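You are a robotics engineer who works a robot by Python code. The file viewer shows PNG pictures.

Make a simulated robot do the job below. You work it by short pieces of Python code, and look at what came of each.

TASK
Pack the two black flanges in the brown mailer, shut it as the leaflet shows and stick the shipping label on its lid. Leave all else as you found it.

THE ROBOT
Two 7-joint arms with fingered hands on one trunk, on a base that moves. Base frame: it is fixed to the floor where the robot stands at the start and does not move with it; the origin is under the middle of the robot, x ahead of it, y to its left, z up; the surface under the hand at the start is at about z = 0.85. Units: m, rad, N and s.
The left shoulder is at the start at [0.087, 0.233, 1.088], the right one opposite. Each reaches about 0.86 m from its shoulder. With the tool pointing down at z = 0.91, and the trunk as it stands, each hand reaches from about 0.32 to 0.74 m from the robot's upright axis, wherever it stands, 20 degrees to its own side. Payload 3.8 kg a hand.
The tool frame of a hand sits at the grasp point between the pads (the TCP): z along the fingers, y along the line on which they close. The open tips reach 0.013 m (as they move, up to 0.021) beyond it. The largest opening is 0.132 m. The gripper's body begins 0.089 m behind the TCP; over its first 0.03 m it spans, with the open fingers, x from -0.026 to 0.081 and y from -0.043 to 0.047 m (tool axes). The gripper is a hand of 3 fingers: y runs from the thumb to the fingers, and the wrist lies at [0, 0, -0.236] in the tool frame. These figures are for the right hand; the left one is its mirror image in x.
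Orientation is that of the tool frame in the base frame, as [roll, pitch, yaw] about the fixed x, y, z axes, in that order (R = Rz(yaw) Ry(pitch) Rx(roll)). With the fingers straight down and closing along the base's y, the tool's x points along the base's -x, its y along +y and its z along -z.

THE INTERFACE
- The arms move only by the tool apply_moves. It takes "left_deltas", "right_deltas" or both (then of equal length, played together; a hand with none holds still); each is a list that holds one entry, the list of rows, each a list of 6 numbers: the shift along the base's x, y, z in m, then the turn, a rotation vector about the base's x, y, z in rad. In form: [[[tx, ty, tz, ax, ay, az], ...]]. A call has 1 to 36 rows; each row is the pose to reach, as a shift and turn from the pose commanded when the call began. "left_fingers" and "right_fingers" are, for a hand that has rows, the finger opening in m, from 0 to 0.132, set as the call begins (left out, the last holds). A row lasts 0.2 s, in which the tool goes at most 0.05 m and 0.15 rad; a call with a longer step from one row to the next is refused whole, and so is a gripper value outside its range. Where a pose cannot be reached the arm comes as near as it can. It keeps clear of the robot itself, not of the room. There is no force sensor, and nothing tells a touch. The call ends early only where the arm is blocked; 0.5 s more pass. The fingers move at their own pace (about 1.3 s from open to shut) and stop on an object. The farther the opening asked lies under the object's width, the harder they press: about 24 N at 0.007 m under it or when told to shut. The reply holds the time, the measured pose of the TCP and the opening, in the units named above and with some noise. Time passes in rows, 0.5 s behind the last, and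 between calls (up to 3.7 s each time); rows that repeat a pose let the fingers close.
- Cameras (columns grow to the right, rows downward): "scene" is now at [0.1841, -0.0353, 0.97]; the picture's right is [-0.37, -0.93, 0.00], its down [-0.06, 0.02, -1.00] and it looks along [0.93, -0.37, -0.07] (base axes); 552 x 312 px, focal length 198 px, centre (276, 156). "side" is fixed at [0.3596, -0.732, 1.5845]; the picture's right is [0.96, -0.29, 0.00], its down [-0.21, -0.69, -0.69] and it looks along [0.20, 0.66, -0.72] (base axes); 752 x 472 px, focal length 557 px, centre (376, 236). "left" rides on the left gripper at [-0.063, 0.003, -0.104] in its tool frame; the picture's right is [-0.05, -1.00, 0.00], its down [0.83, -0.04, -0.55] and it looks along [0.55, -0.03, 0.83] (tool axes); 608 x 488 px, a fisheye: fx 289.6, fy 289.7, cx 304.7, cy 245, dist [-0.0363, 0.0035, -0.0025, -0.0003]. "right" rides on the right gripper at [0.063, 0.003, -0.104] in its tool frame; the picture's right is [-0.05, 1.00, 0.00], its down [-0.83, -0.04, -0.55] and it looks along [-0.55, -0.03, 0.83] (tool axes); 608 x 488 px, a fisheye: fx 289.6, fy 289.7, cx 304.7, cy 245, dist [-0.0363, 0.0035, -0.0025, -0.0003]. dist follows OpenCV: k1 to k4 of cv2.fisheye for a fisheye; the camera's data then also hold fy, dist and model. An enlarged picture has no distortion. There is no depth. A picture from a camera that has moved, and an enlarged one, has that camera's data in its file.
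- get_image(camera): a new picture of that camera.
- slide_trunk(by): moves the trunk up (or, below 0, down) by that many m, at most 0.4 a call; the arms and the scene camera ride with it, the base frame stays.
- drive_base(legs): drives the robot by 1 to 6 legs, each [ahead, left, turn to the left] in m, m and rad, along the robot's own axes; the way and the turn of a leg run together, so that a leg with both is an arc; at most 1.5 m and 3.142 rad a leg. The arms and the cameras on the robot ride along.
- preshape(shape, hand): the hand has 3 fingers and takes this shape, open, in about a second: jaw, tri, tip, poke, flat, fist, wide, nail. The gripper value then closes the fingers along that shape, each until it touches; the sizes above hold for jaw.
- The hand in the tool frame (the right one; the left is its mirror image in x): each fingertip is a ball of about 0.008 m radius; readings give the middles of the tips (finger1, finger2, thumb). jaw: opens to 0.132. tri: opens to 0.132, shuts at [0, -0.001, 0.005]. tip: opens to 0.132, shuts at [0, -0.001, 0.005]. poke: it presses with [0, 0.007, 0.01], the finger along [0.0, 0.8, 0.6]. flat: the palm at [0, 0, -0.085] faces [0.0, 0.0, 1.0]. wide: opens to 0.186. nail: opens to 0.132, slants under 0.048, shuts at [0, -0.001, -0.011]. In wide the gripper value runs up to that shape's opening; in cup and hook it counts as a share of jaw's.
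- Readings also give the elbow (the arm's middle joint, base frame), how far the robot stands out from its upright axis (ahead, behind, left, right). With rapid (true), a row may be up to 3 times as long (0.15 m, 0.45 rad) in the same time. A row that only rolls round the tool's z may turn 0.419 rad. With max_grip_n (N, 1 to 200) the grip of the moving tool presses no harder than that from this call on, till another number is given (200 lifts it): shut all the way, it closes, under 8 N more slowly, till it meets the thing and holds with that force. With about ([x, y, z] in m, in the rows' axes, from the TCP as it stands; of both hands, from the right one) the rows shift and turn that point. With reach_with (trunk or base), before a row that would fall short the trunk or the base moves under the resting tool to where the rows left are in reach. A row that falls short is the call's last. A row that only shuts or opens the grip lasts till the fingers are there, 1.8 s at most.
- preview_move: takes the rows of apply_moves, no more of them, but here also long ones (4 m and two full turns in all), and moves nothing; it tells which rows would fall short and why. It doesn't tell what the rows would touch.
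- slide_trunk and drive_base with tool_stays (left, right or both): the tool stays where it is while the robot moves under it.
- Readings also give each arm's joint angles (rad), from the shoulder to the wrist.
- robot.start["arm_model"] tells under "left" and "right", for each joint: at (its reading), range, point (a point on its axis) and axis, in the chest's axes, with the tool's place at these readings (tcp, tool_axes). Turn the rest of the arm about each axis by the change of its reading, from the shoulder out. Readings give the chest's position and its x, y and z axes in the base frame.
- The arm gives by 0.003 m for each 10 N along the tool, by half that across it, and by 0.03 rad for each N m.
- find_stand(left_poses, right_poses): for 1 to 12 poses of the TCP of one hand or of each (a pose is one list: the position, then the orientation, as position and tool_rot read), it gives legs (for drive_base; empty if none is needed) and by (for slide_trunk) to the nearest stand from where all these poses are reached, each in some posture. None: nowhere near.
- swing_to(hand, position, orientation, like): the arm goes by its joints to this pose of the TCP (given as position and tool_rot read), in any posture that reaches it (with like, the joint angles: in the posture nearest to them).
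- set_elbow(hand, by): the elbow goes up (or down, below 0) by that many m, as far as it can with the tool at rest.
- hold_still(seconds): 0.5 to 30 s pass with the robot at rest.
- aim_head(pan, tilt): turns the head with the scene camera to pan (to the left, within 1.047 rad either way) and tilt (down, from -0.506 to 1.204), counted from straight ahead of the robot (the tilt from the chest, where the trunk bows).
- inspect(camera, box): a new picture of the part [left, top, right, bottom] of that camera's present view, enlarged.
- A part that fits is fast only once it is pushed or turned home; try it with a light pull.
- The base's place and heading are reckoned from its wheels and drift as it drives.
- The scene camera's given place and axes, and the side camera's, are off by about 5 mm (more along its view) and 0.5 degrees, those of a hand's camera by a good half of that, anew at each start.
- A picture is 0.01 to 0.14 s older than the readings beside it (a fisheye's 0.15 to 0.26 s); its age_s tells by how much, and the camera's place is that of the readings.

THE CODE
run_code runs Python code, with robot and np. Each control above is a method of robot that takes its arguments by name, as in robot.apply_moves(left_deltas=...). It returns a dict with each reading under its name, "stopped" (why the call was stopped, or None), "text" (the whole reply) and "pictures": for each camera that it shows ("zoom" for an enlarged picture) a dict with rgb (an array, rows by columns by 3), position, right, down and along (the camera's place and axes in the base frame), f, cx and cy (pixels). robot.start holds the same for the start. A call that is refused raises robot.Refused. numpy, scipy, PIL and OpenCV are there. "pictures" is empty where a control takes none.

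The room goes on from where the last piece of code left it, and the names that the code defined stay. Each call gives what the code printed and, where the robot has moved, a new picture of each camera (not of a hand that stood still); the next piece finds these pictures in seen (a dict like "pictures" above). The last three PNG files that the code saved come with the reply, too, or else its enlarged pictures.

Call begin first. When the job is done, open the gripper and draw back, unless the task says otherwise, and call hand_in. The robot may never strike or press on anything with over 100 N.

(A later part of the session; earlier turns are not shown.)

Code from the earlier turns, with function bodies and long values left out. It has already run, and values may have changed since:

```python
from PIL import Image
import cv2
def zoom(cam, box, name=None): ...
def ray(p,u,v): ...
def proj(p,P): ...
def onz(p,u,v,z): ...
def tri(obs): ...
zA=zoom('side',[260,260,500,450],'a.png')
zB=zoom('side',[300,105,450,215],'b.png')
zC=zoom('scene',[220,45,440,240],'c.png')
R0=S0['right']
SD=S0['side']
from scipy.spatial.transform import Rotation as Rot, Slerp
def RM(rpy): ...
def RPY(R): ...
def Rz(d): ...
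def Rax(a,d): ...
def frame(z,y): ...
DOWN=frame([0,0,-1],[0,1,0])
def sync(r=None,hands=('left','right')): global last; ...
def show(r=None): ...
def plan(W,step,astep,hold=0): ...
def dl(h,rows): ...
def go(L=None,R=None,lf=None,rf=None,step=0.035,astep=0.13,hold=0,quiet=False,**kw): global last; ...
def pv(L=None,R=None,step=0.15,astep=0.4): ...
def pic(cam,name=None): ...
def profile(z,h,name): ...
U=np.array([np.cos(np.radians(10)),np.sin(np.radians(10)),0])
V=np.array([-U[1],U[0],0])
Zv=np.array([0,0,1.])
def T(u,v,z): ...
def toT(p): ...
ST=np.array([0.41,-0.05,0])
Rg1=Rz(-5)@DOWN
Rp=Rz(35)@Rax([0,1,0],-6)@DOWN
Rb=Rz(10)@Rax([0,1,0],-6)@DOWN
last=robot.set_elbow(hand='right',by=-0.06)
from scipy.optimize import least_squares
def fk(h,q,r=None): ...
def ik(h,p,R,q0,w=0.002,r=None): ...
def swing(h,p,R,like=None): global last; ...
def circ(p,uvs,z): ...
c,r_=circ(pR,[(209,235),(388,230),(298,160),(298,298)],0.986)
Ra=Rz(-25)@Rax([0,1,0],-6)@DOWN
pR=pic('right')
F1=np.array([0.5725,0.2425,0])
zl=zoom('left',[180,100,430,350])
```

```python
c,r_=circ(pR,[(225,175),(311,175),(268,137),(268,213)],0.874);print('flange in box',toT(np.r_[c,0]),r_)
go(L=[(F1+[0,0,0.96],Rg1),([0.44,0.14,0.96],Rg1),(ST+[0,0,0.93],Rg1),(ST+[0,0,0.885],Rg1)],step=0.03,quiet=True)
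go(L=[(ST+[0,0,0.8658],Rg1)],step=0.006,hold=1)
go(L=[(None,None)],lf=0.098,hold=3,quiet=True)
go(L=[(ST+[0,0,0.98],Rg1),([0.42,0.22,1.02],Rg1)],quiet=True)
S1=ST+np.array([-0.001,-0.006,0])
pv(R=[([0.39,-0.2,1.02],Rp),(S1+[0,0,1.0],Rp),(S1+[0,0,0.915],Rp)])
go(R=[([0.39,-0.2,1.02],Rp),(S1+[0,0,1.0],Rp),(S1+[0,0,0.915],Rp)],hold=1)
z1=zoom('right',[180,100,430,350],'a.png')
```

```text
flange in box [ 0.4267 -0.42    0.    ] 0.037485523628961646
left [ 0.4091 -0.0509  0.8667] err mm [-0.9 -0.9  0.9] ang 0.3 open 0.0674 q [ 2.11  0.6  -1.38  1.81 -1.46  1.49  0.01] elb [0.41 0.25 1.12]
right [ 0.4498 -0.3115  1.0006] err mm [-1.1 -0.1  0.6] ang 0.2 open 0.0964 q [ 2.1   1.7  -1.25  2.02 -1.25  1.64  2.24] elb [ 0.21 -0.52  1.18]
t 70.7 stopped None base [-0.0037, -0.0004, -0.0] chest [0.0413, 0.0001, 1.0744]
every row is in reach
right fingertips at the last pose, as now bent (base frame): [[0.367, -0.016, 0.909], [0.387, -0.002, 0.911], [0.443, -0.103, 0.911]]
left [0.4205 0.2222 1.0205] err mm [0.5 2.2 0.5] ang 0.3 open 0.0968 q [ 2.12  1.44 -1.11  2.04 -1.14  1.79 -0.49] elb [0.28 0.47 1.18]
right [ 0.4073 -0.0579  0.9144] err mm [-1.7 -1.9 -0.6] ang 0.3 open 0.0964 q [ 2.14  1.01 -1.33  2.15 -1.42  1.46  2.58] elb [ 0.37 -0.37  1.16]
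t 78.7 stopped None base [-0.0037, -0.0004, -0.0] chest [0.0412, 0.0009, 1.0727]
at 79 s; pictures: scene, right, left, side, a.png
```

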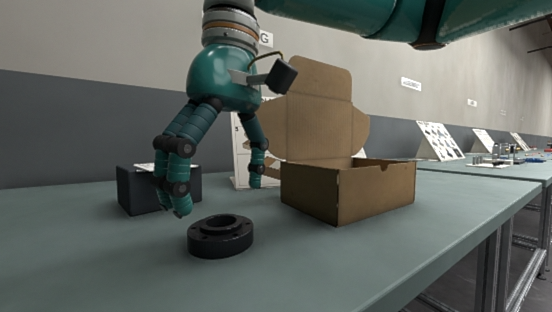

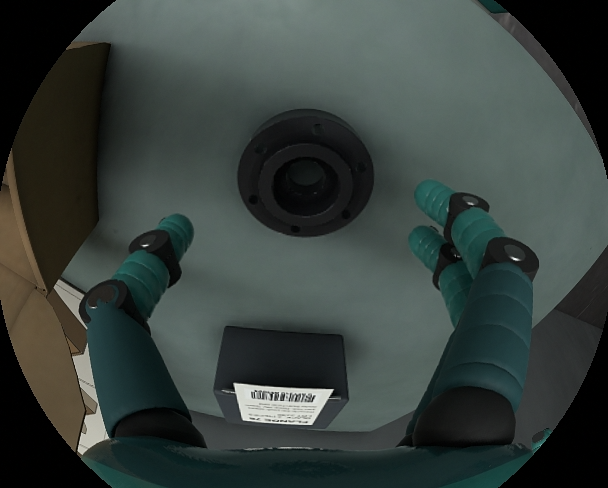

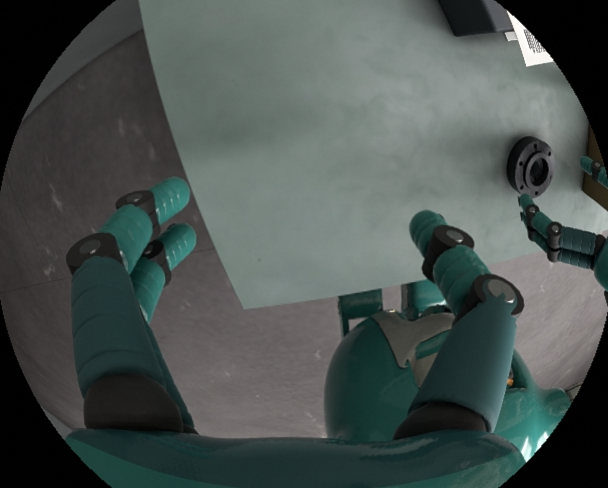

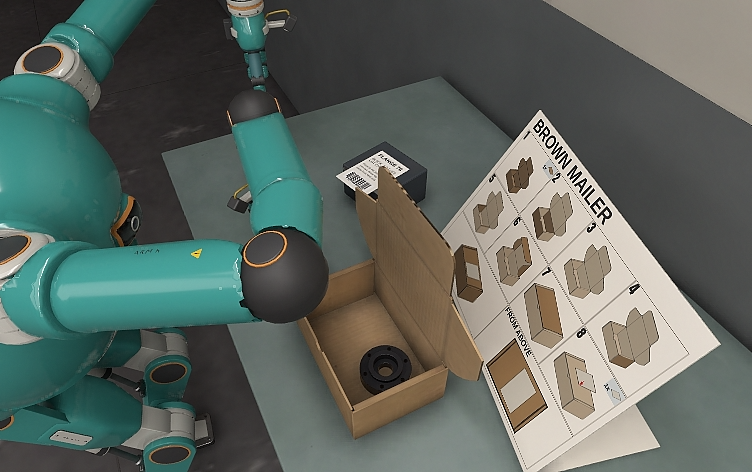

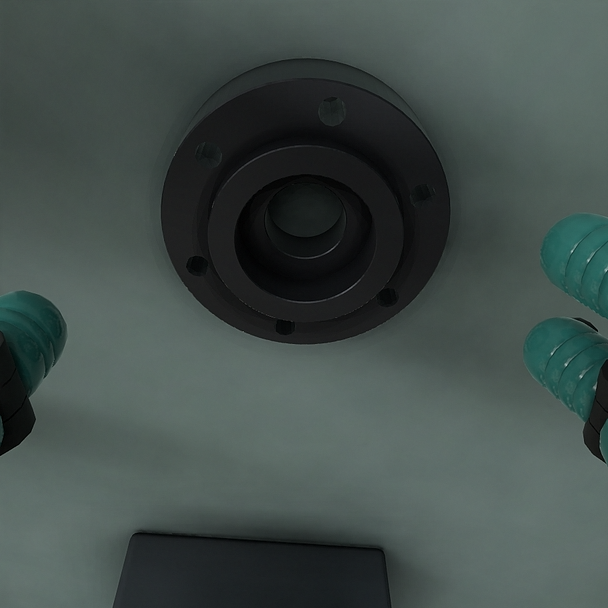

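```python
c,r_=circ(z1,[(161,212),(450,210),(306,78),(306,344)],0.871);print(c,r_)
S1=np.array([c[0],c[1],0])
go(R=[(S1+[0,0,0.8675],Rp)],step=0.015,hold=1,quiet=True)
go(R=[(None,None)],rf=0.06,hold=3); zg=last['right_position'][2]
go(R=[(S1+[0,0,0.90],Rp)],step=0.012,quiet=True)
Ra=Rz(58)@Rax([0,1,0],-6)@DOWN
go(R=[(S1+[0,0,0.985],Rp),(T(0.39,-0.28,0.985),Ra),(T(0.42,-0.339,0.975),Ra)],step=0.03,quiet=True)
go(R=[(T(0.421,-0.339,0.90),Ra)],step=0.012,hold=1)
print(toT(np.array(last['right_position'])))
z=zoom('side',[280,230,480,440],'a.png')
```

```text
[ 0.4091 -0.0564] 0.03797437781136061
left [0.4207 0.2221 1.0204] err mm [0.7 2.1 0.4] ang 0.3 open 0.0968 q [ 2.12  1.44 -1.11  2.04 -1.14  1.78 -0.5 ] elb [0.28 0.47 1.18]
right [ 0.4094 -0.0575  0.8666] err mm [ 0.3 -1.1 -0.9] ang 0.2 open 0.0672 q [ 2.06  0.98 -1.4   2.17 -1.54  1.4   2.61] elb [ 0.38 -0.37  1.14]
t 81.7 stopped None base [-0.0037, -0.0004, -0.0] chest [0.0408, -0.0008, 1.0741]
left [0.4208 0.222  1.0204] err mm [0.8 2.  0.4] ang 0.3 open 0.0968 q [ 2.11  1.44 -1.12  2.05 -1.15  1.78 -0.5 ] elb [0.28 0.48 1.18]
right [ 0.4727 -0.2607  0.8986] err mm [-0.8  0.  -1.4] ang 0.2 open 0.0671 q [ 1.82  1.52 -1.22  2.02 -1.39  1.43  1.49] elb [ 0.26 -0.5   1.14]
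t 87.4 stopped None base [-0.0037, -0.0004, -0.0] chest [0.0407, 0.001, 1.0791]
[ 0.4202 -0.3388  0.8986]
at 87 s; pictures: scene, right, side, a.png
```

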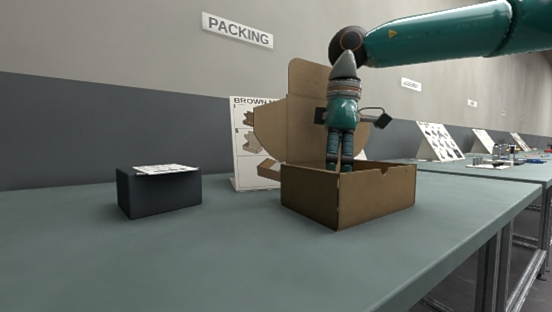

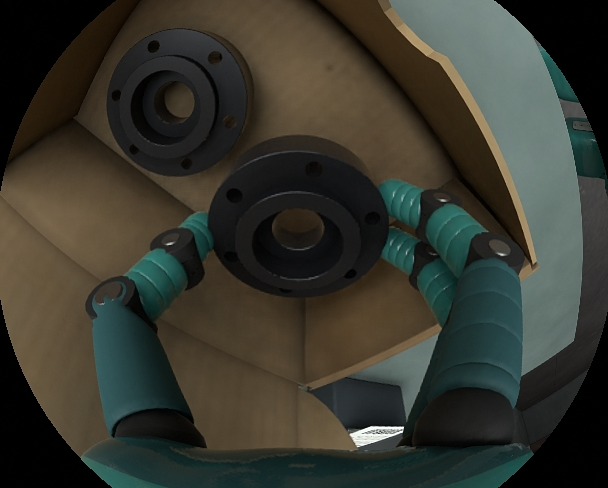

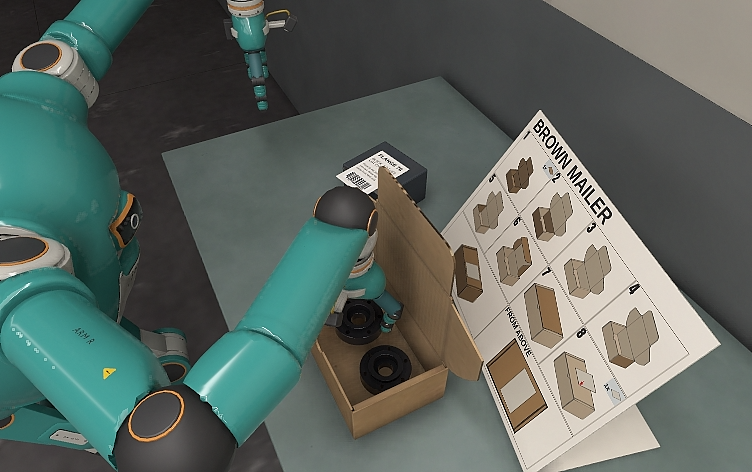

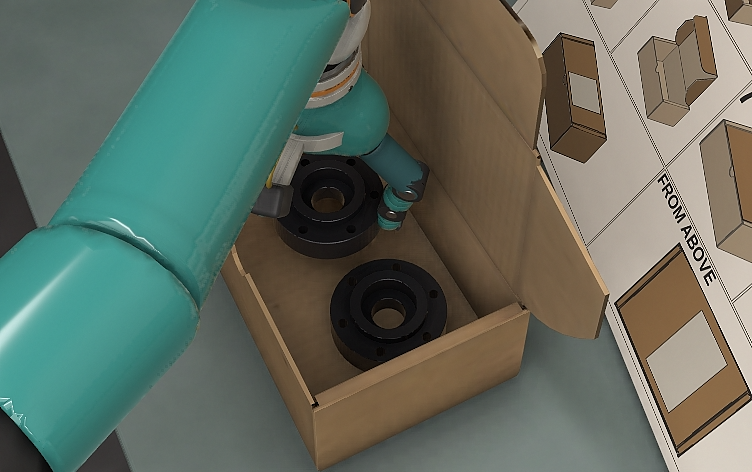

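```python
go(R=[(T(0.4225,-0.339,0.8705),Ra)],step=0.008,hold=1)
go(R=[(None,None)],rf=0.080,hold=3,quiet=True)
go(R=[(T(0.422,-0.339,0.90),Ra),(T(0.42,-0.34,0.96),Ra)],step=0.012,quiet=True)
go(R=[(T(0.39,-0.378,1.0),Rb)],rf=0.11,hold=1)
pR=pic('right')
z=zoom('side',[280,150,500,440],'a.png')
```

```text
left [0.4208 0.2221 1.0203] err mm [0.8 2.1 0.3] ang 0.3 open 0.0968 q [ 2.12  1.44 -1.12  2.05 -1.14  1.78 -0.5 ] elb [0.28 0.47 1.18]
right [ 0.4748 -0.2593  0.8699] err mm [-0.1  1.2 -0.6] ang 0.3 open 0.0671 q [ 1.82  1.52 -1.3   2.03 -1.43  1.36  1.5 ] elb [ 0.26 -0.5   1.14]
t 88.7 stopped None base [-0.0037, -0.0004, -0.0] chest [0.0415, -0.0001, 1.0755]
left [0.4207 0.2221 1.0203] err mm [0.7 2.1 0.3] ang 0.3 open 0.0968 q [ 2.12  1.44 -1.12  2.05 -1.14  1.78 -0.5 ] elb [0.28 0.47 1.18]
right [ 0.4486 -0.3061  0.999 ] err mm [-1.1 -1.6 -1. ] ang 0.1 open 0.1085 q [ 2.06  1.68 -1.21  2.03 -1.25  1.65  2.26] elb [ 0.22 -0.52  1.18]
t 94.5 stopped None base [-0.0037, -0.0004, -0.0] chest [0.0413, 0.0, 1.0757]
at 95 s; pictures: scene, right, side, a.png
```

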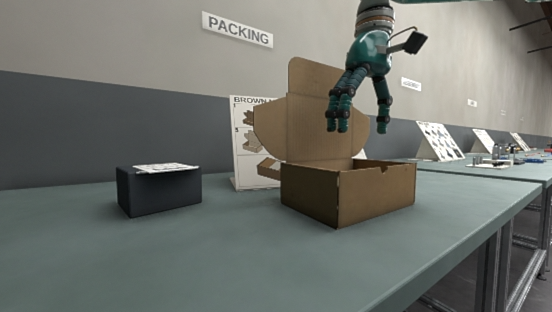

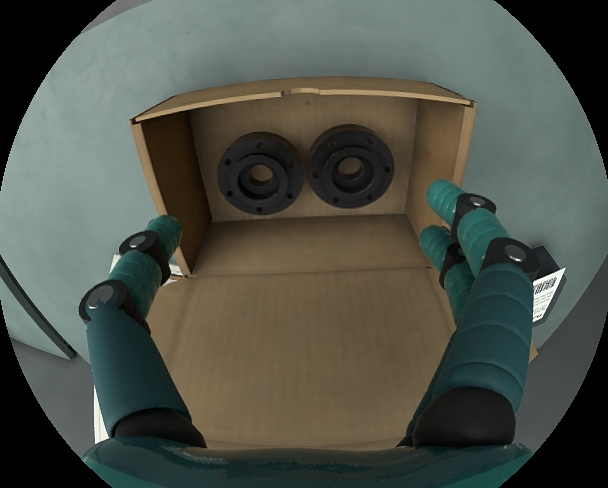

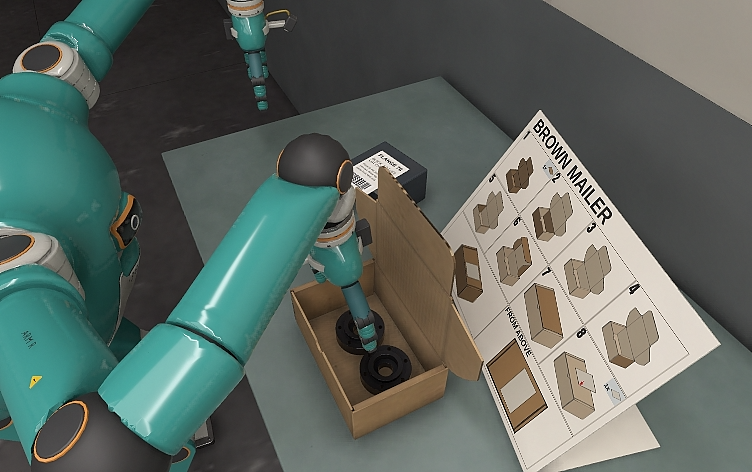

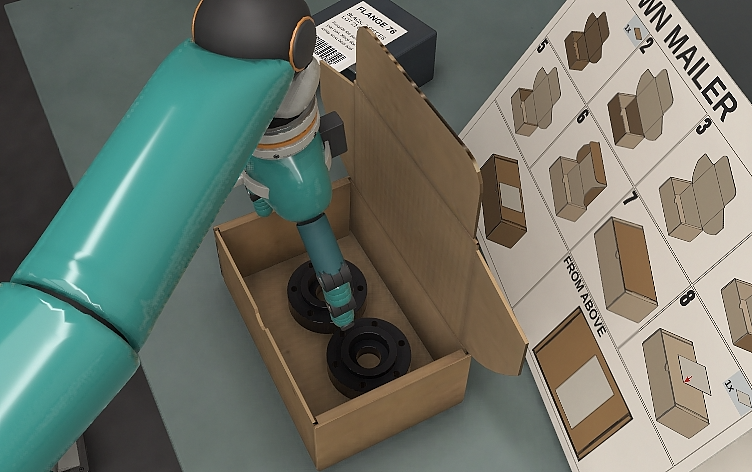

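```python
go(L=[([0.36,0.28,1.08],DOWN)],R=[([0.36,-0.32,1.08],Rb)],quiet=True)
go(R=[([0.33,-0.33,1.08],DOWN)])
last=robot.drive_base(legs=[[0,0,0.1745],[0,-0.376,0]]); sync(); show(); print(last['stands out'])
last=robot.aim_head(pan=0.0,tilt=-0.1); sync()
```

```text
left [0.3604 0.2797 1.08  ] err mm [ 0.4 -0.3  0. ] ang 0.2 open 0.0968 q [ 2.2   1.66 -1.02  2.1  -0.96  1.93 -0.48] elb [0.22 0.51 1.2 ]
right [ 0.3291 -0.3303  1.0792] err mm [-0.9 -0.3 -0.8] ang 0.3 open 0.1085 q [ 2.21  1.88 -1.03  2.15 -0.93  1.95  2.51] elb [ 0.15 -0.53  1.19]
t 96.6 stopped None base [-0.0037, -0.0004, -0.0] chest [0.0411, 0.0, 1.0757]
left [ 0.373  -0.0352  1.0796] err mm [0. 0. 0.] ang 0.0 open 0.0968 q [ 2.2   1.66 -1.02  2.1  -0.96  1.93 -0.48] elb [0.19 0.17 1.2 ]
right [ 0.4502 -0.6417  1.0801] err mm [0. 0. 0.] ang 0.0 open 0.1085 q [ 2.21  1.88 -1.03  2.15 -0.93  1.95  2.51] elb [ 0.31 -0.87  1.19]
t 101.0 stopped None base [0.0647, -0.3746, 0.182] chest [0.1055, -0.3668, 1.0761]
[0.448, 0.28, 0.576, 0.606]
at 102 s; pictures: scene, right, left, side
```

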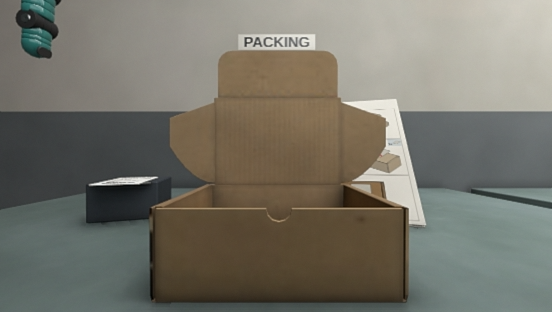

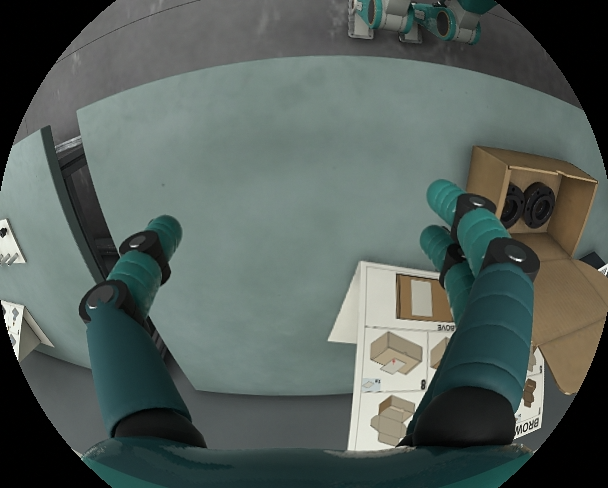

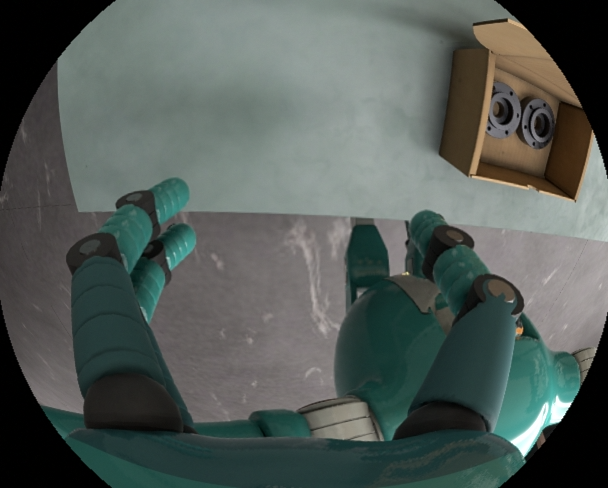

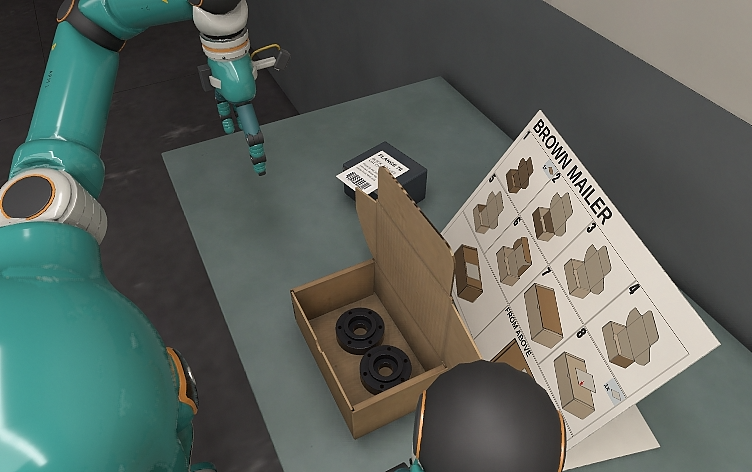

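```python
zs=zoom('scene',[140,40,420,312],'a.png')
zr=zoom('right',[400,120,608,420],'b.png')
zl=zoom('left',[420,10,608,210],'c.png')
pS=pic('scene');pR=pic('right');pL=pic('left');pD=pic('side')
print({k:v for k,v in pS.items() if k!='rgb'})
```

```text
{'position': array([ 0.2526, -0.3402,  0.9774]), 'right': array([ 0.1774, -0.9841,  0.    ]), 'down': array([ 0.0006,  0.0001, -1.    ]), 'along': array([0.9841, 0.1774, 0.0006]), 'f': 198.3, 'cx': 276.0, 'cy': 156.0, 'age_s': 0.043}
at 102 s; pictures: a.png, b.png, c.png
```

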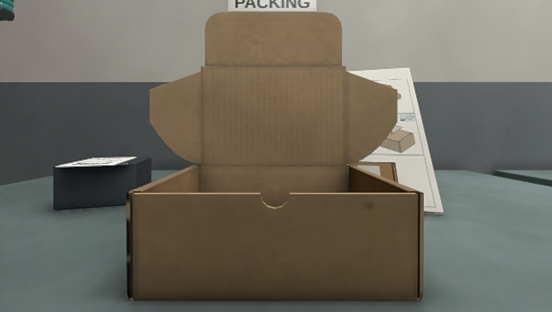

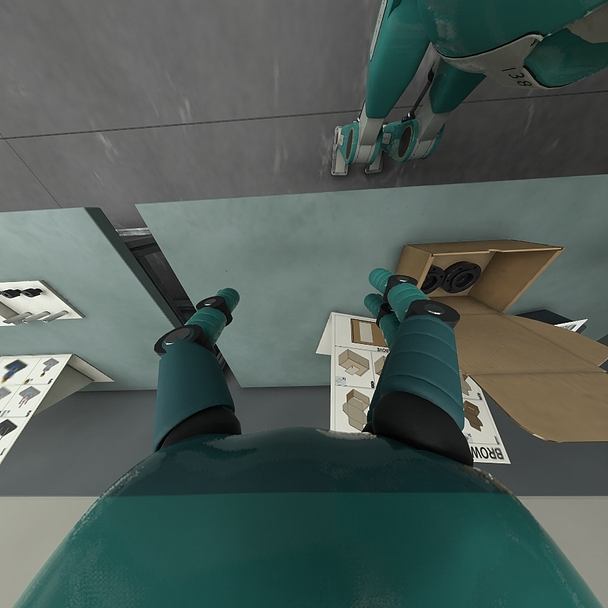

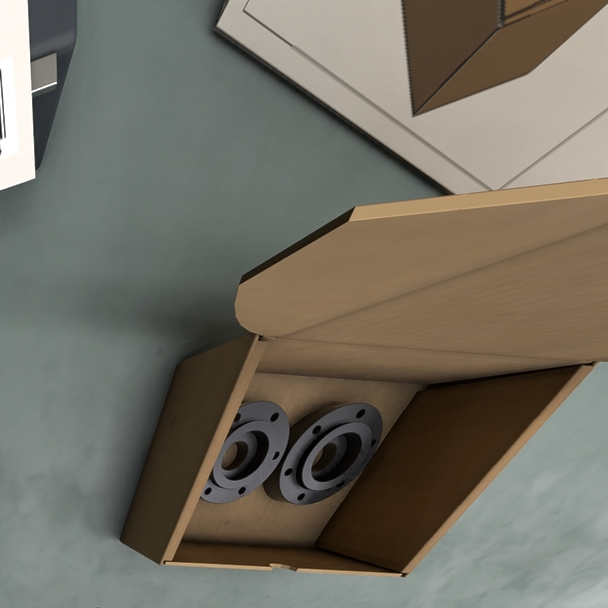

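```python
o={'FLt':[(zs,127,192),(zl,162,563),(zr,563,247)],
'FRt':[(zs,423,192),(zl,407,576),(zr,431,254)],
'BLt':[(zs,192,166),(zl,255,335),(zr,506,312)],
'BRt':[(zs,357,166),(zl,595,366)],
'FLb':[(zs,128,299),(zl,120,540)],
'FRb':[(zs,422,299),(zr,404,245)],
'wLtop':[(zs,150,89),(zl,356,213)],
'wLlow':[(zs,150,120),(zl,240,281)],
'leafBR':[(zs,441,213),(zr,331,313)],
'leafTR':[(zs,409,68),(pD,720,345)],
'leafBL':[(zl,216,28),(SD,430,245)],
}
for k,v in o.items():
    P,e=tri(v);print(k,toT(P),e)
def onu(p,uu,vv,u):
    d=ray(p,uu,vv);o=np.array(p['position']);return toT(o+d*(u-o@U)/(d@U))
for n,uv in dict(hL=(200,166),hR=(348,166),lidL=(202,66),lidR=(346,66),flapL=(205,30),flapR=(343,30),flaptop=(274,12),wRtop=(397,89),wRlow=(397,120),wRc=(372,160),wLtop=(150,89),wRroot=(346,71)).items(): print(n,onu(zs,*uv,0.481))
print(toT(onz(zl,216,28,.85)),toT(tri([(SD,540,110),(zC,116,79)])[0]))
```

```text
FLt [ 0.3462 -0.2737  0.9329] [array([-7.2,  5.7]), array([4.1, 3. ]), array([-2. ,  2.9])]
FRt [ 0.3467 -0.4858  0.9333] [array([4.6, 5.4]), array([-1.1,  2.2]), array([1.2, 2.6])]
BLt [ 0.483  -0.27    0.9331] [array([-4.1,  1.6]), array([3.4, 6.1]), array([-2.1,  1.8])]
BRt [ 0.4834 -0.487   0.9335] [array([-0.9,  1.3]), array([ 5.9, -0. ])]
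FLb [ 0.3507 -0.2714  0.8566] [array([-7.3,  4.6]), array([ 4.5, -2.4])]
FRb [ 0.3469 -0.4874  0.8577] [array([7.6, 7.9]), array([1.4, 2. ])]
wLtop [ 0.4883 -0.2158  1.034 ] [array([-1.6,  1.2]), array([13.6, -6.5])]
wLlow [ 0.4878 -0.2144  0.9925] [array([-2.9,  1.7]), array([13.4, -7.3])]
leafBR [ 0.5286 -0.6349  0.8547] [array([3.6, 2.9]), array([1.1, 1.5])]
leafTR [ 0.6669 -0.6655  1.1139] [array([0.1, 0. ]), array([-0. , -0.3])]
leafBL [ 0.6176 -0.2243  0.86  ] [array([-1.2,  3.7]), array([ 0.4, -0.4])]
hL [ 0.481  -0.2862  0.9354]
hR [ 0.481  -0.4758  0.9355]
lidL [ 0.481  -0.2888  1.0637]
lidR [ 0.481  -0.4732  1.0634]
flapL [ 0.481  -0.2926  1.1098]
flapR [ 0.481  -0.4694  1.1095]
flaptop [ 0.481  -0.3811  1.1328]
wRtop [ 0.481  -0.5384  1.034 ]
wRlow [ 0.481  -0.5384  0.9943]
wRc [ 0.481  -0.5064  0.9432]
wLtop [ 0.481  -0.2219  1.0342]
wRroot [ 0.481  -0.4732  1.057 ]
[ 0.6247 -0.2284  0.85  ] [ 0.7625 -0.2638  1.117 ]
at 102 s; pictures: none, as the robot has not moved
```

```python
HU,HV,HZ=0.4825,-0.379,0.932
def B(du,dv,z): return T(HU+du,HV+dv,z)
def toB(p): return toT(np.array(p,float))-[HU,HV,0]
def side_R(sg,tilt,camfront=True,yaw=0):
    # sg=+1 left hand (points right), -1 right hand
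    z=-sg*V*np.sin(np.radians(tilt))-Zv*np.cos(np.radians(tilt))
    x=(U if sg>0 else -U)*(1 if camfront else -1)
    return Rz(sg*yaw)@frame(z,np.cross(z,x))
def wingpt(sg,th,r=0.05,z=1.012):
    t=np.radians(th);h=0.012*abs(np.cos(t))+0.003*np.sin(t)+0.0105
    return B(-r*np.sin(t)+h*np.cos(t),sg*(0.0945+r*np.cos(t)+h*np.sin(t)),z)
RholdR=frame(-Zv,-U); RholdL=frame(-Zv,-U)
for cf in (True,False):
    Rl=side_R(1,65,cf)
    for th in (0,90,135): print(cf,th,ik('left',wingpt(1,th),Rl,last['left_joint angles']))
Rl=side_R(1,65,False)
pv(L=[(B(-0.05,0.28,1.06),Rl),(B(0.035,0.22,1.02),Rl),(wingpt(1,0),Rl),(wingpt(1,90),Rl),(wingpt(1,135),Rl)])
pv(R=[(B(-0.1,-0.2,1.19),Rz(55)@DOWN),(B(0,-0.03,1.19),RholdR),(B(0,-0.03,1.064),RholdR)])
```

```text
True 0 (array([ 2.6718,  1.397 , -2.5156,  1.7488, -2.8123, -0.969 , -1.9379]), np.float64(0.007036531437724518))
True 90 (array([ 1.1978,  0.4956,  0.3196,  2.3006, -1.4851,  1.9571, -2.952 ]), np.float64(0.08365648363590707))
True 135 (array([ 2.806 ,  1.442 , -2.5156,  2.12  , -2.8123, -0.6389, -1.901 ]), np.float64(0.0014507195527817685))
False 0 (array([ 1.4663,  1.489 , -0.8524,  1.7709, -0.5079,  1.0238, -1.1878]), np.float64(5.27877655649467e-05))
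False 90 (array([ 1.5234,  1.6428, -0.9658,  2.1054, -0.4427,  0.7825, -1.1636]), np.float64(7.073476296931607e-05))
False 135 (array([ 1.4877,  1.5306, -0.871 ,  2.1301, -0.617 ,  0.7354, -0.9702]), np.float64(6.112938656877699e-05))
every row is in reach
left fingertips at the last pose, as now bent (base frame): [[0.487, -0.203, 0.958], [0.463, -0.207, 0.958], [0.483, -0.252, 1.062]]
every row is in reach
right fingertips at the last pose, as now bent (base frame): [[0.487, -0.343, 1.06], [0.482, -0.32, 1.06], [0.61, -0.31, 1.061]]
at 102 s; pictures: scene, side
```

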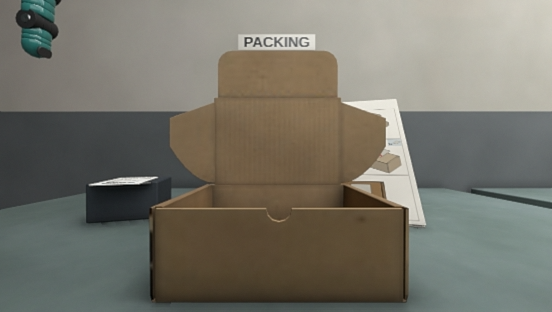

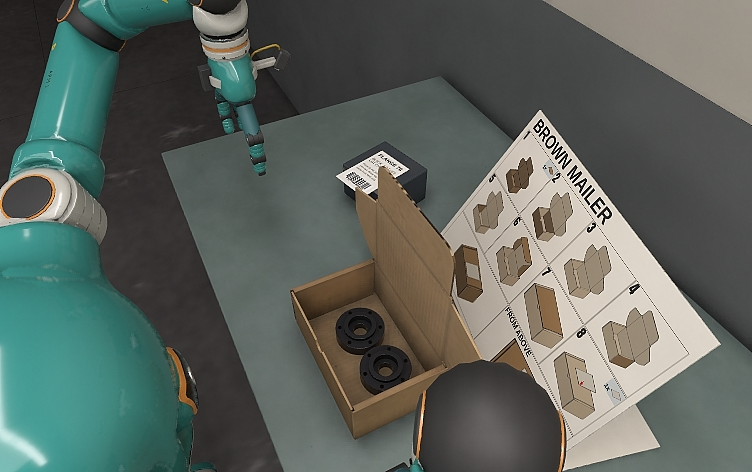

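```python
go(L=[(B(-0.08,0.32,1.08),Rz(10)@DOWN),(B(-0.03,0.28,1.05),Rl),(B(0.035,0.21,1.012),Rl)],lf=0.0,quiet=True)
go(R=[(B(-0.13,-0.24,1.19),Rz(45)@DOWN),(B(0,-0.03,1.19),RholdR),(B(0,-0.03,1.15),RholdR)],rf=0.045,hold=1)
print(last['left_fingertips'])
```

```text
left [ 0.5407 -0.0757  1.013 ] err mm [1.7 0.9 1. ] ang 0.1 open 0.0001 q [ 1.75  1.6  -1.28  1.6  -0.27  1.16 -1.47] elb [0.21 0.17 1.13]
right [ 0.5441 -0.3204  1.1512] err mm [-2.1 -1.4  1.2] ang 0.2 open 0.0432 q [ 2.62  0.8  -1.42  1.29 -1.    1.87  1.14] elb [ 0.45 -0.58  1.28]
t 109.5 stopped None base [0.0646, -0.3743, 0.182] chest [0.1064, -0.3658, 1.075]
[[-0.0122, 0.0006, 0.004], [0.0123, 0.0009, 0.004], [-0.0001, -0.0026, 0.0014]]
at 110 s; pictures: scene, right, left, side
```

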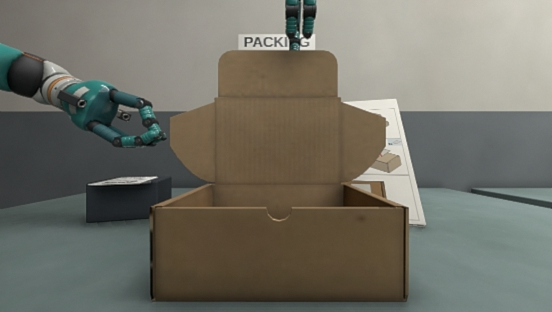

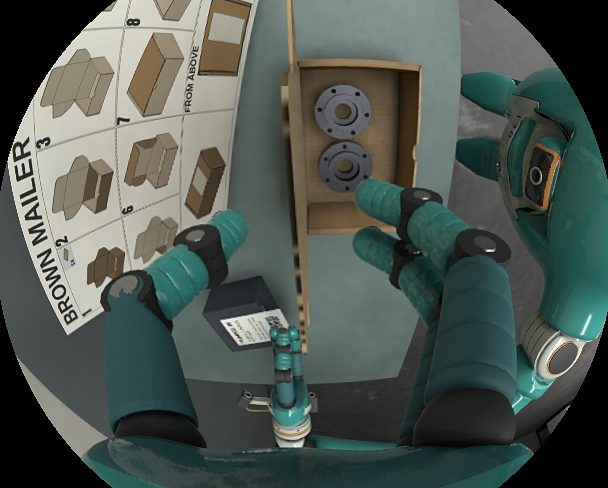

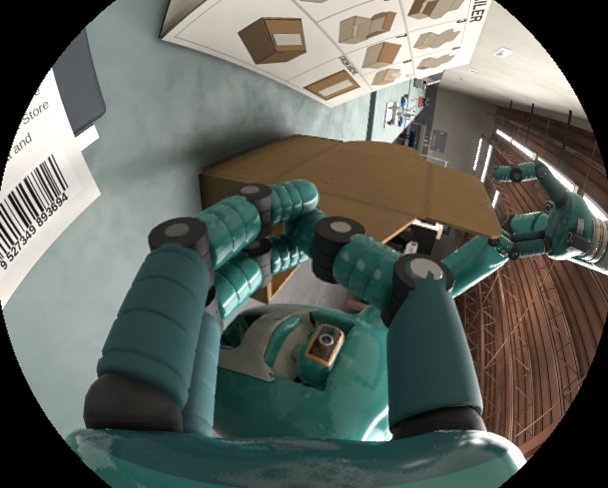

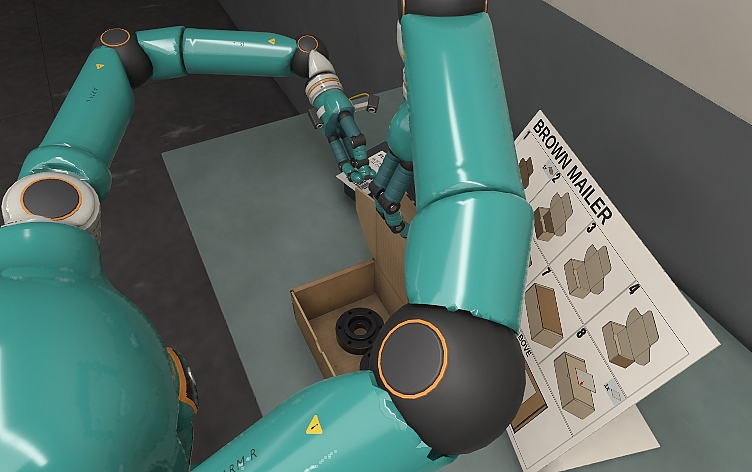

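```python
go(R=[(B(0.001,-0.03,1.064),RholdR)],step=0.02,quiet=True)
go(R=[(None,None)],rf=0.003,hold=3,max_grip_n=8)
print(last['right_fingertips'])
go(L=[(wingpt(1,0)+0.01*U,Rl)],step=0.02,quiet=True)
go(L=[(wingpt(1,th),Rl) for th in range(0,51,5)],hold=1)
z=zoom('right',[200,180,420,400],'a.png')
```

```text
left [ 0.5407 -0.0755  1.0129] err mm [1.7 1.1 0.9] ang 0.1 open 0.0001 q [ 1.75  1.6  -1.28  1.6  -0.27  1.16 -1.47] elb [0.21 0.17 1.13]
right [ 0.5478 -0.3181  1.0646] err mm [0.6 0.7 0.6] ang 0.2 open 0.0028 q [ 2.51  0.85 -1.48  1.51 -1.05  1.68  1.22] elb [ 0.47 -0.6   1.26]
t 115.8 stopped None base [0.0646, -0.3743, 0.182] chest [0.1064, -0.3657, 1.0752]
[[0.0113, 0.01, 0.0049], [-0.0121, 0.0084, 0.005], [0.0, -0.0114, 0.0041]]
left [ 0.4914 -0.1522  1.0125] err mm [-0.1  1.4  0.5] ang 0.1 open 0.0001 q [ 1.72  1.68 -1.23  1.97 -0.3   0.89 -1.35] elb [0.18 0.18 1.14]
right [ 0.5475 -0.318   1.0648] err mm [0.3 0.8 0.8] ang 0.2 open 0.0023 q [ 2.51  0.85 -1.48  1.51 -1.05  1.68  1.22] elb [ 0.47 -0.6   1.26]
t 120.2 stopped None base [0.0646, -0.3743, 0.182] chest [0.1063, -0.3656, 1.0752]
at 121 s; pictures: scene, right, left, side, a.png
```

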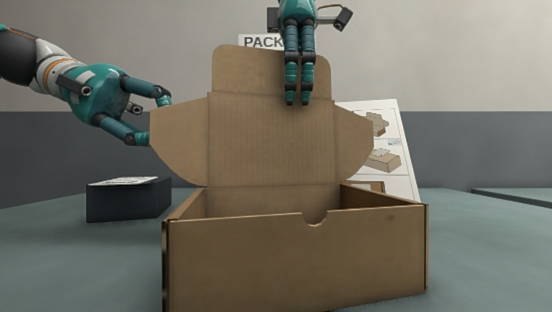

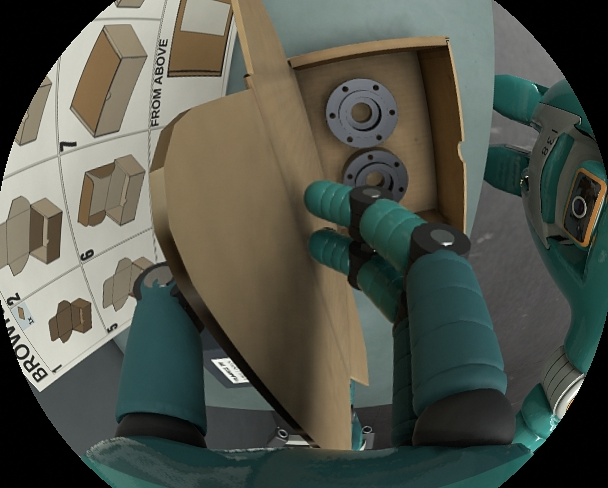

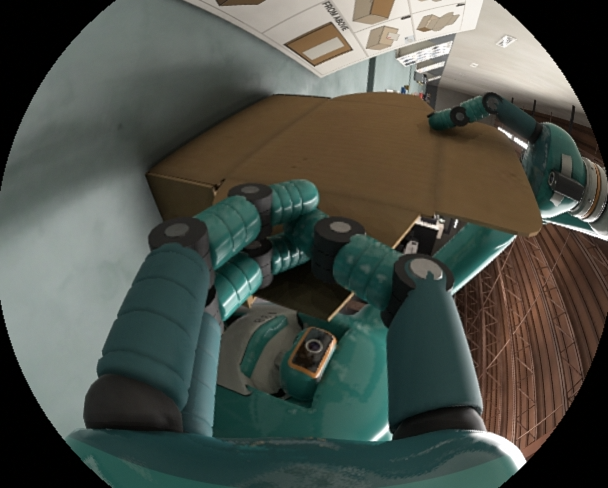

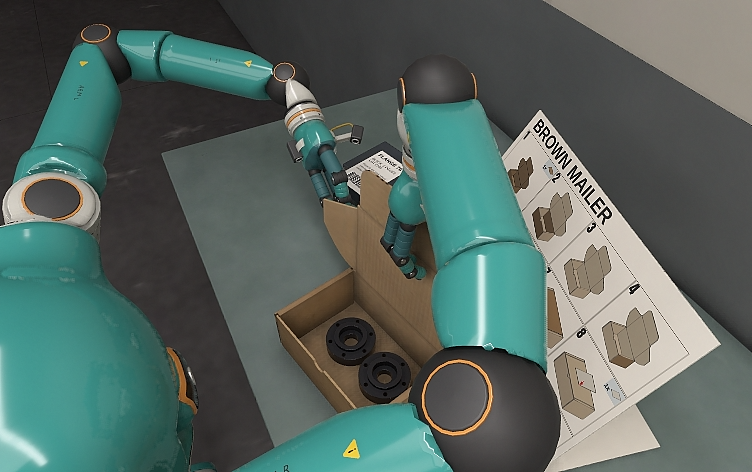

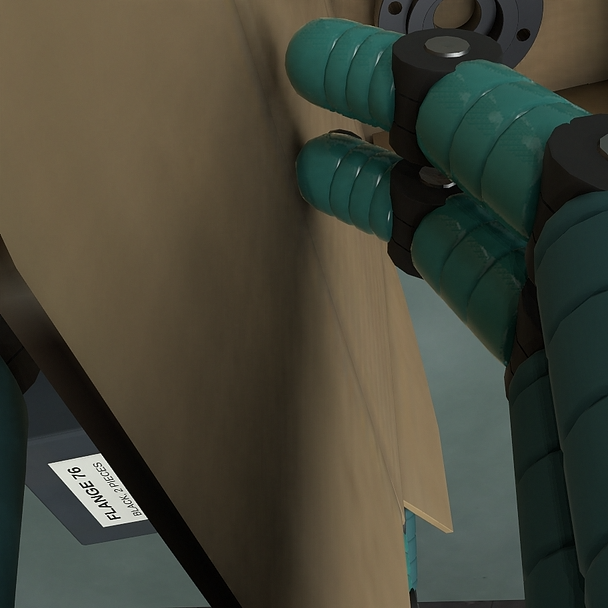

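```python
pa=pic('right'); za=zoom('right',[150,0,480,460])
go(L=[(wingpt(1,20)+0.01*U,Rl),(B(0.04,0.19,1.012),Rl)],step=0.015,quiet=True)
pb=pic('right','a.png')
go(R=[(None,None)],rf=0.0,hold=3,max_grip_n=200)
print(last['right_fingertips'])
```

```text
left [ 0.5455 -0.0952  1.0125] err mm [-1.9  0.2  0.5] ang 0.1 open 0.0001 q [ 1.76  1.58 -1.28  1.64 -0.28  1.11 -1.43] elb [0.22 0.17 1.13]
right [ 0.5472 -0.3207  1.0656] err mm [ 0.  -1.9  1.6] ang 0.4 open 0.002 q [ 2.51  0.85 -1.47  1.51 -1.05  1.68  1.22] elb [ 0.47 -0.6   1.25]
t 128.4 stopped None base [0.0646, -0.3743, 0.182] chest [0.1073, -0.3667, 1.0721]
[[0.0118, 0.005, 0.0028], [-0.0124, 0.0098, 0.0049], [0.0004, -0.0089, 0.0033]]
at 129 s; pictures: scene, left, side, a.png
```

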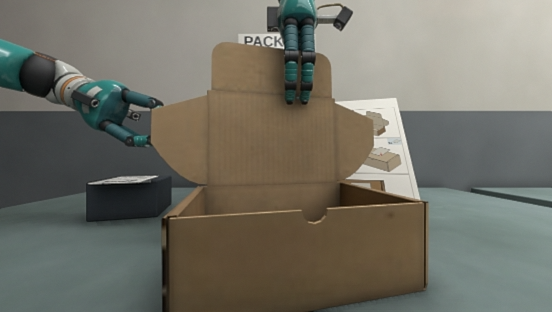

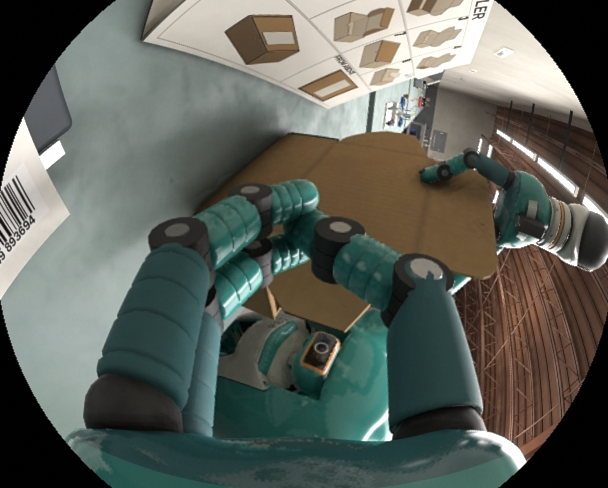

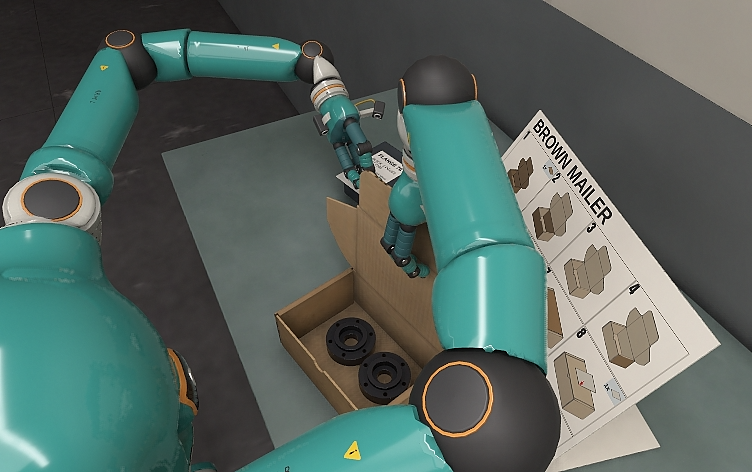

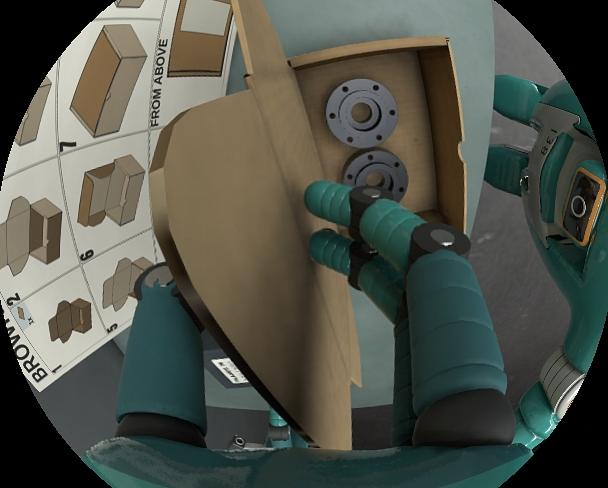

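```python
def boxpts(du=0,dv=0,yaw=0,lid=90,wl=0,wr=0,fl=0):
    d={}
    for n,(a,b) in dict(FL=(-.1375,.1085),FR=(-.1375,-.1085),BL=(.0015,.1085),BR=(.0015,-.1085)).items():
        d[n+'t']=np.array([a,b,.932]);d[n+'b']=np.array([a,b,.852])
    d['notch']=np.array([-.137,0,.932])
    l=np.radians(lid);e=np.array([-np.cos(l),0,np.sin(l)]);ni=np.array([-np.sin(l),0,-np.cos(l)]);h=np.array([0,0,.933]);y=np.array([0,1.,0])
    for S,sg,w in (('L',1,wl),('R',-1,wr)):
        t=np.radians(w);dd=sg*y*np.cos(t)+ni*np.sin(t);c=h+sg*.0945*y
        d['h'+S]=c;d['lid'+S]=c+.1325*e
        for n,(s,r) in dict(root=(.126,0),top=(.103,.068),low=(.061,.068),c=(.028,.05),c2=(.009,.028)).items(): d['w'+S+n]=c+s*e+r*dd
        f=np.radians(fl);fd=e*np.cos(f)+ni*np.sin(f);c=h+.1325*e
        d['f'+S+'0']=c+sg*.091*y;d['f'+S+'1']=c+sg*.091*y+.052*fd;d['f'+S+'2']=c+sg*.072*y+.071*fd
    d['ftip']=h+.1325*e+.071*fd
    Rr=Rz(yaw)
    return {k:B(*(Rr@v+[du,dv,0])) for k,v in d.items()}
EDG=[['FLt','FRt','BRt','BLt','FLt','FLb','FRb','FRt'],['FLb','BLb','BLt'],['FRb','BRb','BRt'],['hL','lidL','lidR','hR','hL'],
['wLroot','wLtop','wLlow','wLc','wLc2','hL'],['wRroot','wRtop','wRlow','wRc','wRc2','hR'],['fL0','fL1','fL2','fR2','fR1','fR0']]
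def applyfix(p,x):
    q=dict(p);M=np.stack([p['right'],p['down'],p['along']],1)
    q['position']=np.array(p['position'])+M@x[:3];M=M@Rot.from_rotvec(x[3:]).as_matrix()
    q['right'],q['down'],q['along']=M.T;return q
def calib(obs,P):
    def f(x): return np.r_[np.concatenate([(proj(applyfix(p,x),P[k])[0]-[u,v])/p['f']*300 for p,k,u,v in obs]),x[:3]/0.008,x[3:]/0.01]
    s=least_squares(f,np.zeros(6));print(s.x,np.round(s.fun[:-6],1));return s.x
P0=boxpts()
FIX={'left':np.zeros(6),'right':np.zeros(6)}
FIX['scene']=calib([(zs,'FLt',127,192),(zs,'FRt',423,192),(zs,'BLt',192,166),(zs,'BRt',357,166),(zs,'FLb',128,300),(zs,'FRb',422,300),(zs,'lidL',202,66),(zs,'lidR',346,66),(zs,'ftip',274,12),(zs,'wLtop',150,89),(zs,'wRtop',397,89)],P0)
FIX['side']=calib([(zA,'FLt',153,75),(zA,'FRt',306,377),(zA,'BRt',544,269),(zA,'FRb',312,445),(zA,'BRb',533,339),(zA,'lidR',553,95),(zA,'wRtop',632,251),(zA,'wRlow',620,299),(zB,'wLtop',294,352),(zB,'lidL',384,405)],P0)
_pic,_zoom=pic,zoom
def pic(cam,name=None): return applyfix(_pic(cam,name),FIX[cam])
def zoom(cam,box,name=None): return applyfix(_zoom(cam,box,name),FIX[cam])
def overlay(p,st,s=1):
    P=boxpts(**st);im=cv2.resize(p['rgb'],None,fx=s,fy=s,interpolation=cv2.INTER_CUBIC).copy()
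    for e in EDG:
        for a,b in zip(e,e[1:]):
            uv=(proj(p,np.linspace(P[a],P[b],8))+.5)*s-.5
            cv2.polylines(im,[np.round(uv*8).astype(np.int32)],False,(255,255,0),1,cv2.LINE_AA,3)
    return im
def fit(obs,st,keys):
    def f(x):
        P=boxpts(**{**st,**dict(zip(keys,x))});return np.concatenate([(proj(p,P[k])[0]-[u,v])/p['f']*300 for p,k,u,v in obs])
    s=least_squares(f,[st[k] for k in keys],x_scale=[0.001 if k in('du','dv') else 1 for k in keys])
    o={**st,**{k:round(float(v),4) for k,v in zip(keys,s.x)}};print(o,np.round(s.fun,1));return o
def sbs(ims,name):
    H=max(i.shape[0] for i in ims);Image.fromarray(np.hstack([np.pad(i,((0,H-i.shape[0]),(0,0),(0,0))) for i in ims])).save(name)
st=dict(du=0,dv=0,yaw=0,lid=90,wl=0,wr=0,fl=0)
a=pic('scene');b=pic('side')
st=fit([(a,'FLt',162,219),(a,'FRt',428,202),(a,'FRb',426,287),(a,'lidL',208,90),(a,'wLtop',151,110),(a,'wRtop',373,119),(b,'FLt',275,315),(b,'BLt',353,268),(b,'wLtop',327,197)],st,['du','dv','yaw','lid','wl'])
sbs([overlay(a,st,2),overlay(b,st)],'a.png')
```

```text
[-0.0019  0.0017 -0.0116 -0.0024  0.0002  0.0002] [ 0.6  0.2 -0.   0.5  1.5 -1.1 -3.4 -1.  -0.6  0.9  1.2  1.9  1.4 -0.4
 -2.2 -0.7 -0.5  0.6  3.2 -1.6 -2.2 -1.9]
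[-0.0002 -0.0001  0.0034 -0.0064  0.0015 -0.0006] [-0.1 -0.5  0.4  0.8  0.4 -0.   0.   0.8 -0.1  0.5  0.3  0.7 -0.7 -1.
 -0.8 -1.2  0.4 -0.2  0.4  0.3]
{'du': -0.0157, 'dv': 0.0031, 'yaw': 13.2413, 'lid': 91.7553, 'wl': -1.3495, 'wr': 0, 'fl': 0} [ 0.7 -1.4 -1.8 -1.5  1.   3.3 -0.  -2.6  2.8 -4.2 -3.  -2.  -0.9 -0.5
 -1.5 -1.  -0.2 -0.1]
at 131 s; pictures: a.png
```

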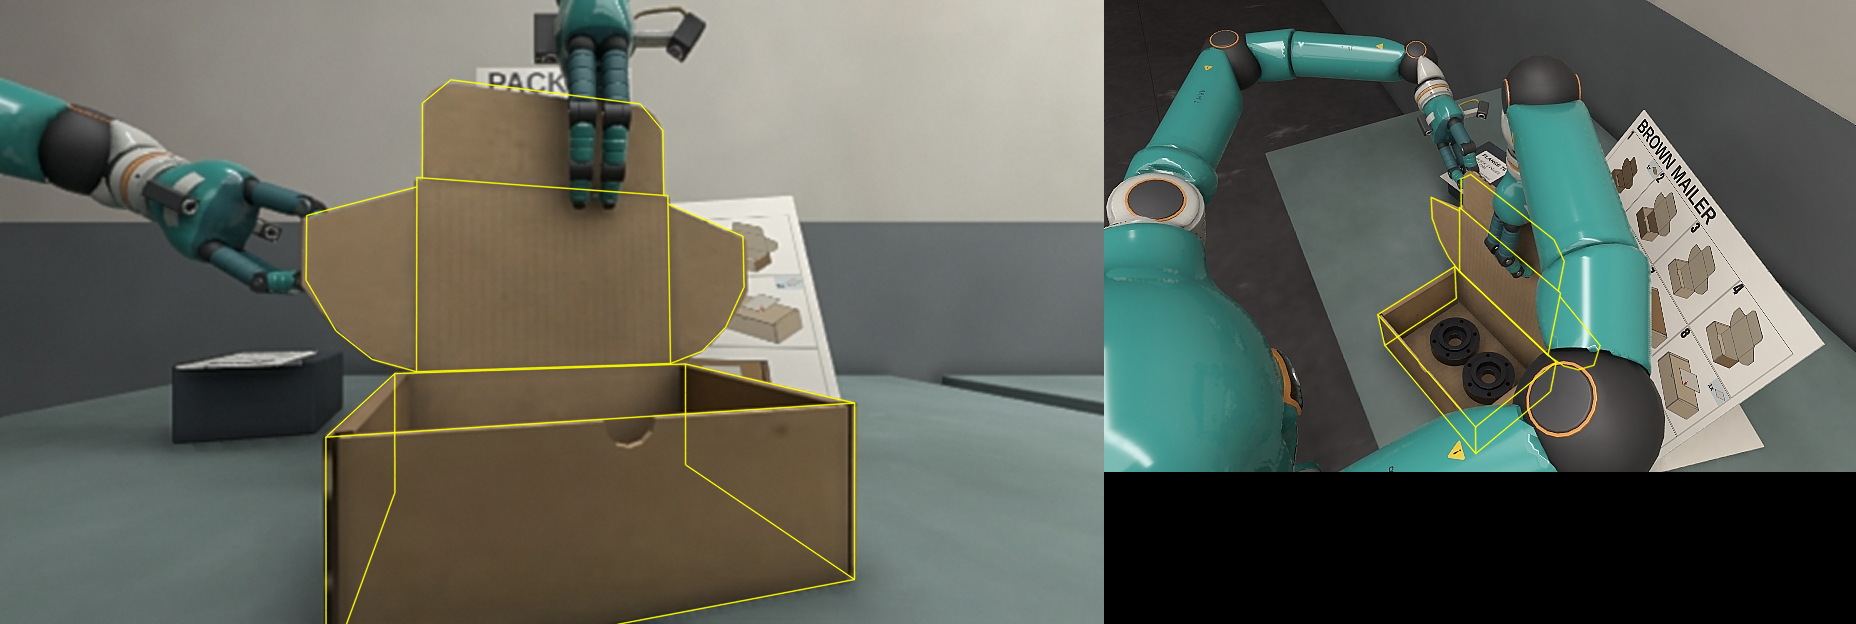

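```python
def BB(du,dv,z): return B(*(Rz(st['yaw'])@np.array([du,dv,z])+[st['du'],st['dv'],0]))
def toBB(p): return Rz(-st['yaw'])@(toB(p)-[st['du'],st['dv'],0])
def RB(R): return Rz(st['yaw'])@R
def wingpt(sg,th,r=0.055,z=1.012,lid=90):
    t=np.radians(th);h=0.012*abs(np.cos(t))+0.003*np.sin(t)+0.0105
    return BB(-r*np.sin(t)+h*np.cos(t)+(z-.933)/np.tan(np.radians(180-lid)),sg*(0.0945+r*np.cos(t)+h*np.sin(t)),z)
go(R=[(None,None)],rf=0.03,hold=2,quiet=True)
go(R=[(BB(0.003,0.015,1.063),RB(RholdR))],step=0.015,quiet=True)
go(R=[(None,None)],rf=0.0,hold=3)
print(last['right_fingertips'])
go(R=[(BB(0.003,0.015,1.056),RB(RholdR))],step=0.003,hold=1)
print(last['right_fingertips'])
```

```text
left [ 0.5455 -0.0952  1.0125] err mm [-1.9  0.2  0.5] ang 0.1 open 0.0001 q [ 1.76  1.58 -1.28  1.64 -0.28  1.11 -1.43] elb [0.22 0.17 1.13]
right [ 0.5213 -0.2756  1.0633] err mm [-0.5 -1.4  0.3] ang 0.2 open 0.0001 q [ 2.52  0.73 -1.43  1.47 -1.06  1.69  1.08] elb [ 0.47 -0.57  1.25]
t 139.2 stopped None base [0.0646, -0.3743, 0.182] chest [0.1073, -0.3667, 1.0721]
[[0.0121, 0.006, 0.0058], [-0.012, 0.0059, 0.0043], [0.0009, -0.0078, 0.0031]]
left [ 0.5438 -0.0939  1.0128] err mm [-3.6  1.5  0.8] ang 0.1 open 0.0001 q [ 1.76  1.58 -1.28  1.64 -0.28  1.11 -1.43] elb [0.22 0.17 1.13]
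right [ 0.5198 -0.2742  1.0624] err mm [-2.  -0.   6.4] ang 0.3 open 0.0002 q [ 2.51  0.74 -1.42  1.48 -1.06  1.68  1.08] elb [ 0.47 -0.57  1.25]
t 140.4 stopped None base [0.0646, -0.3743, 0.182] chest [0.106, -0.3663, 1.0733]
[[0.0119, 0.0058, 0.0035], [-0.012, 0.0059, 0.0043], [0.0009, -0.0078, 0.0031]]
at 141 s; pictures: scene, right, side
```

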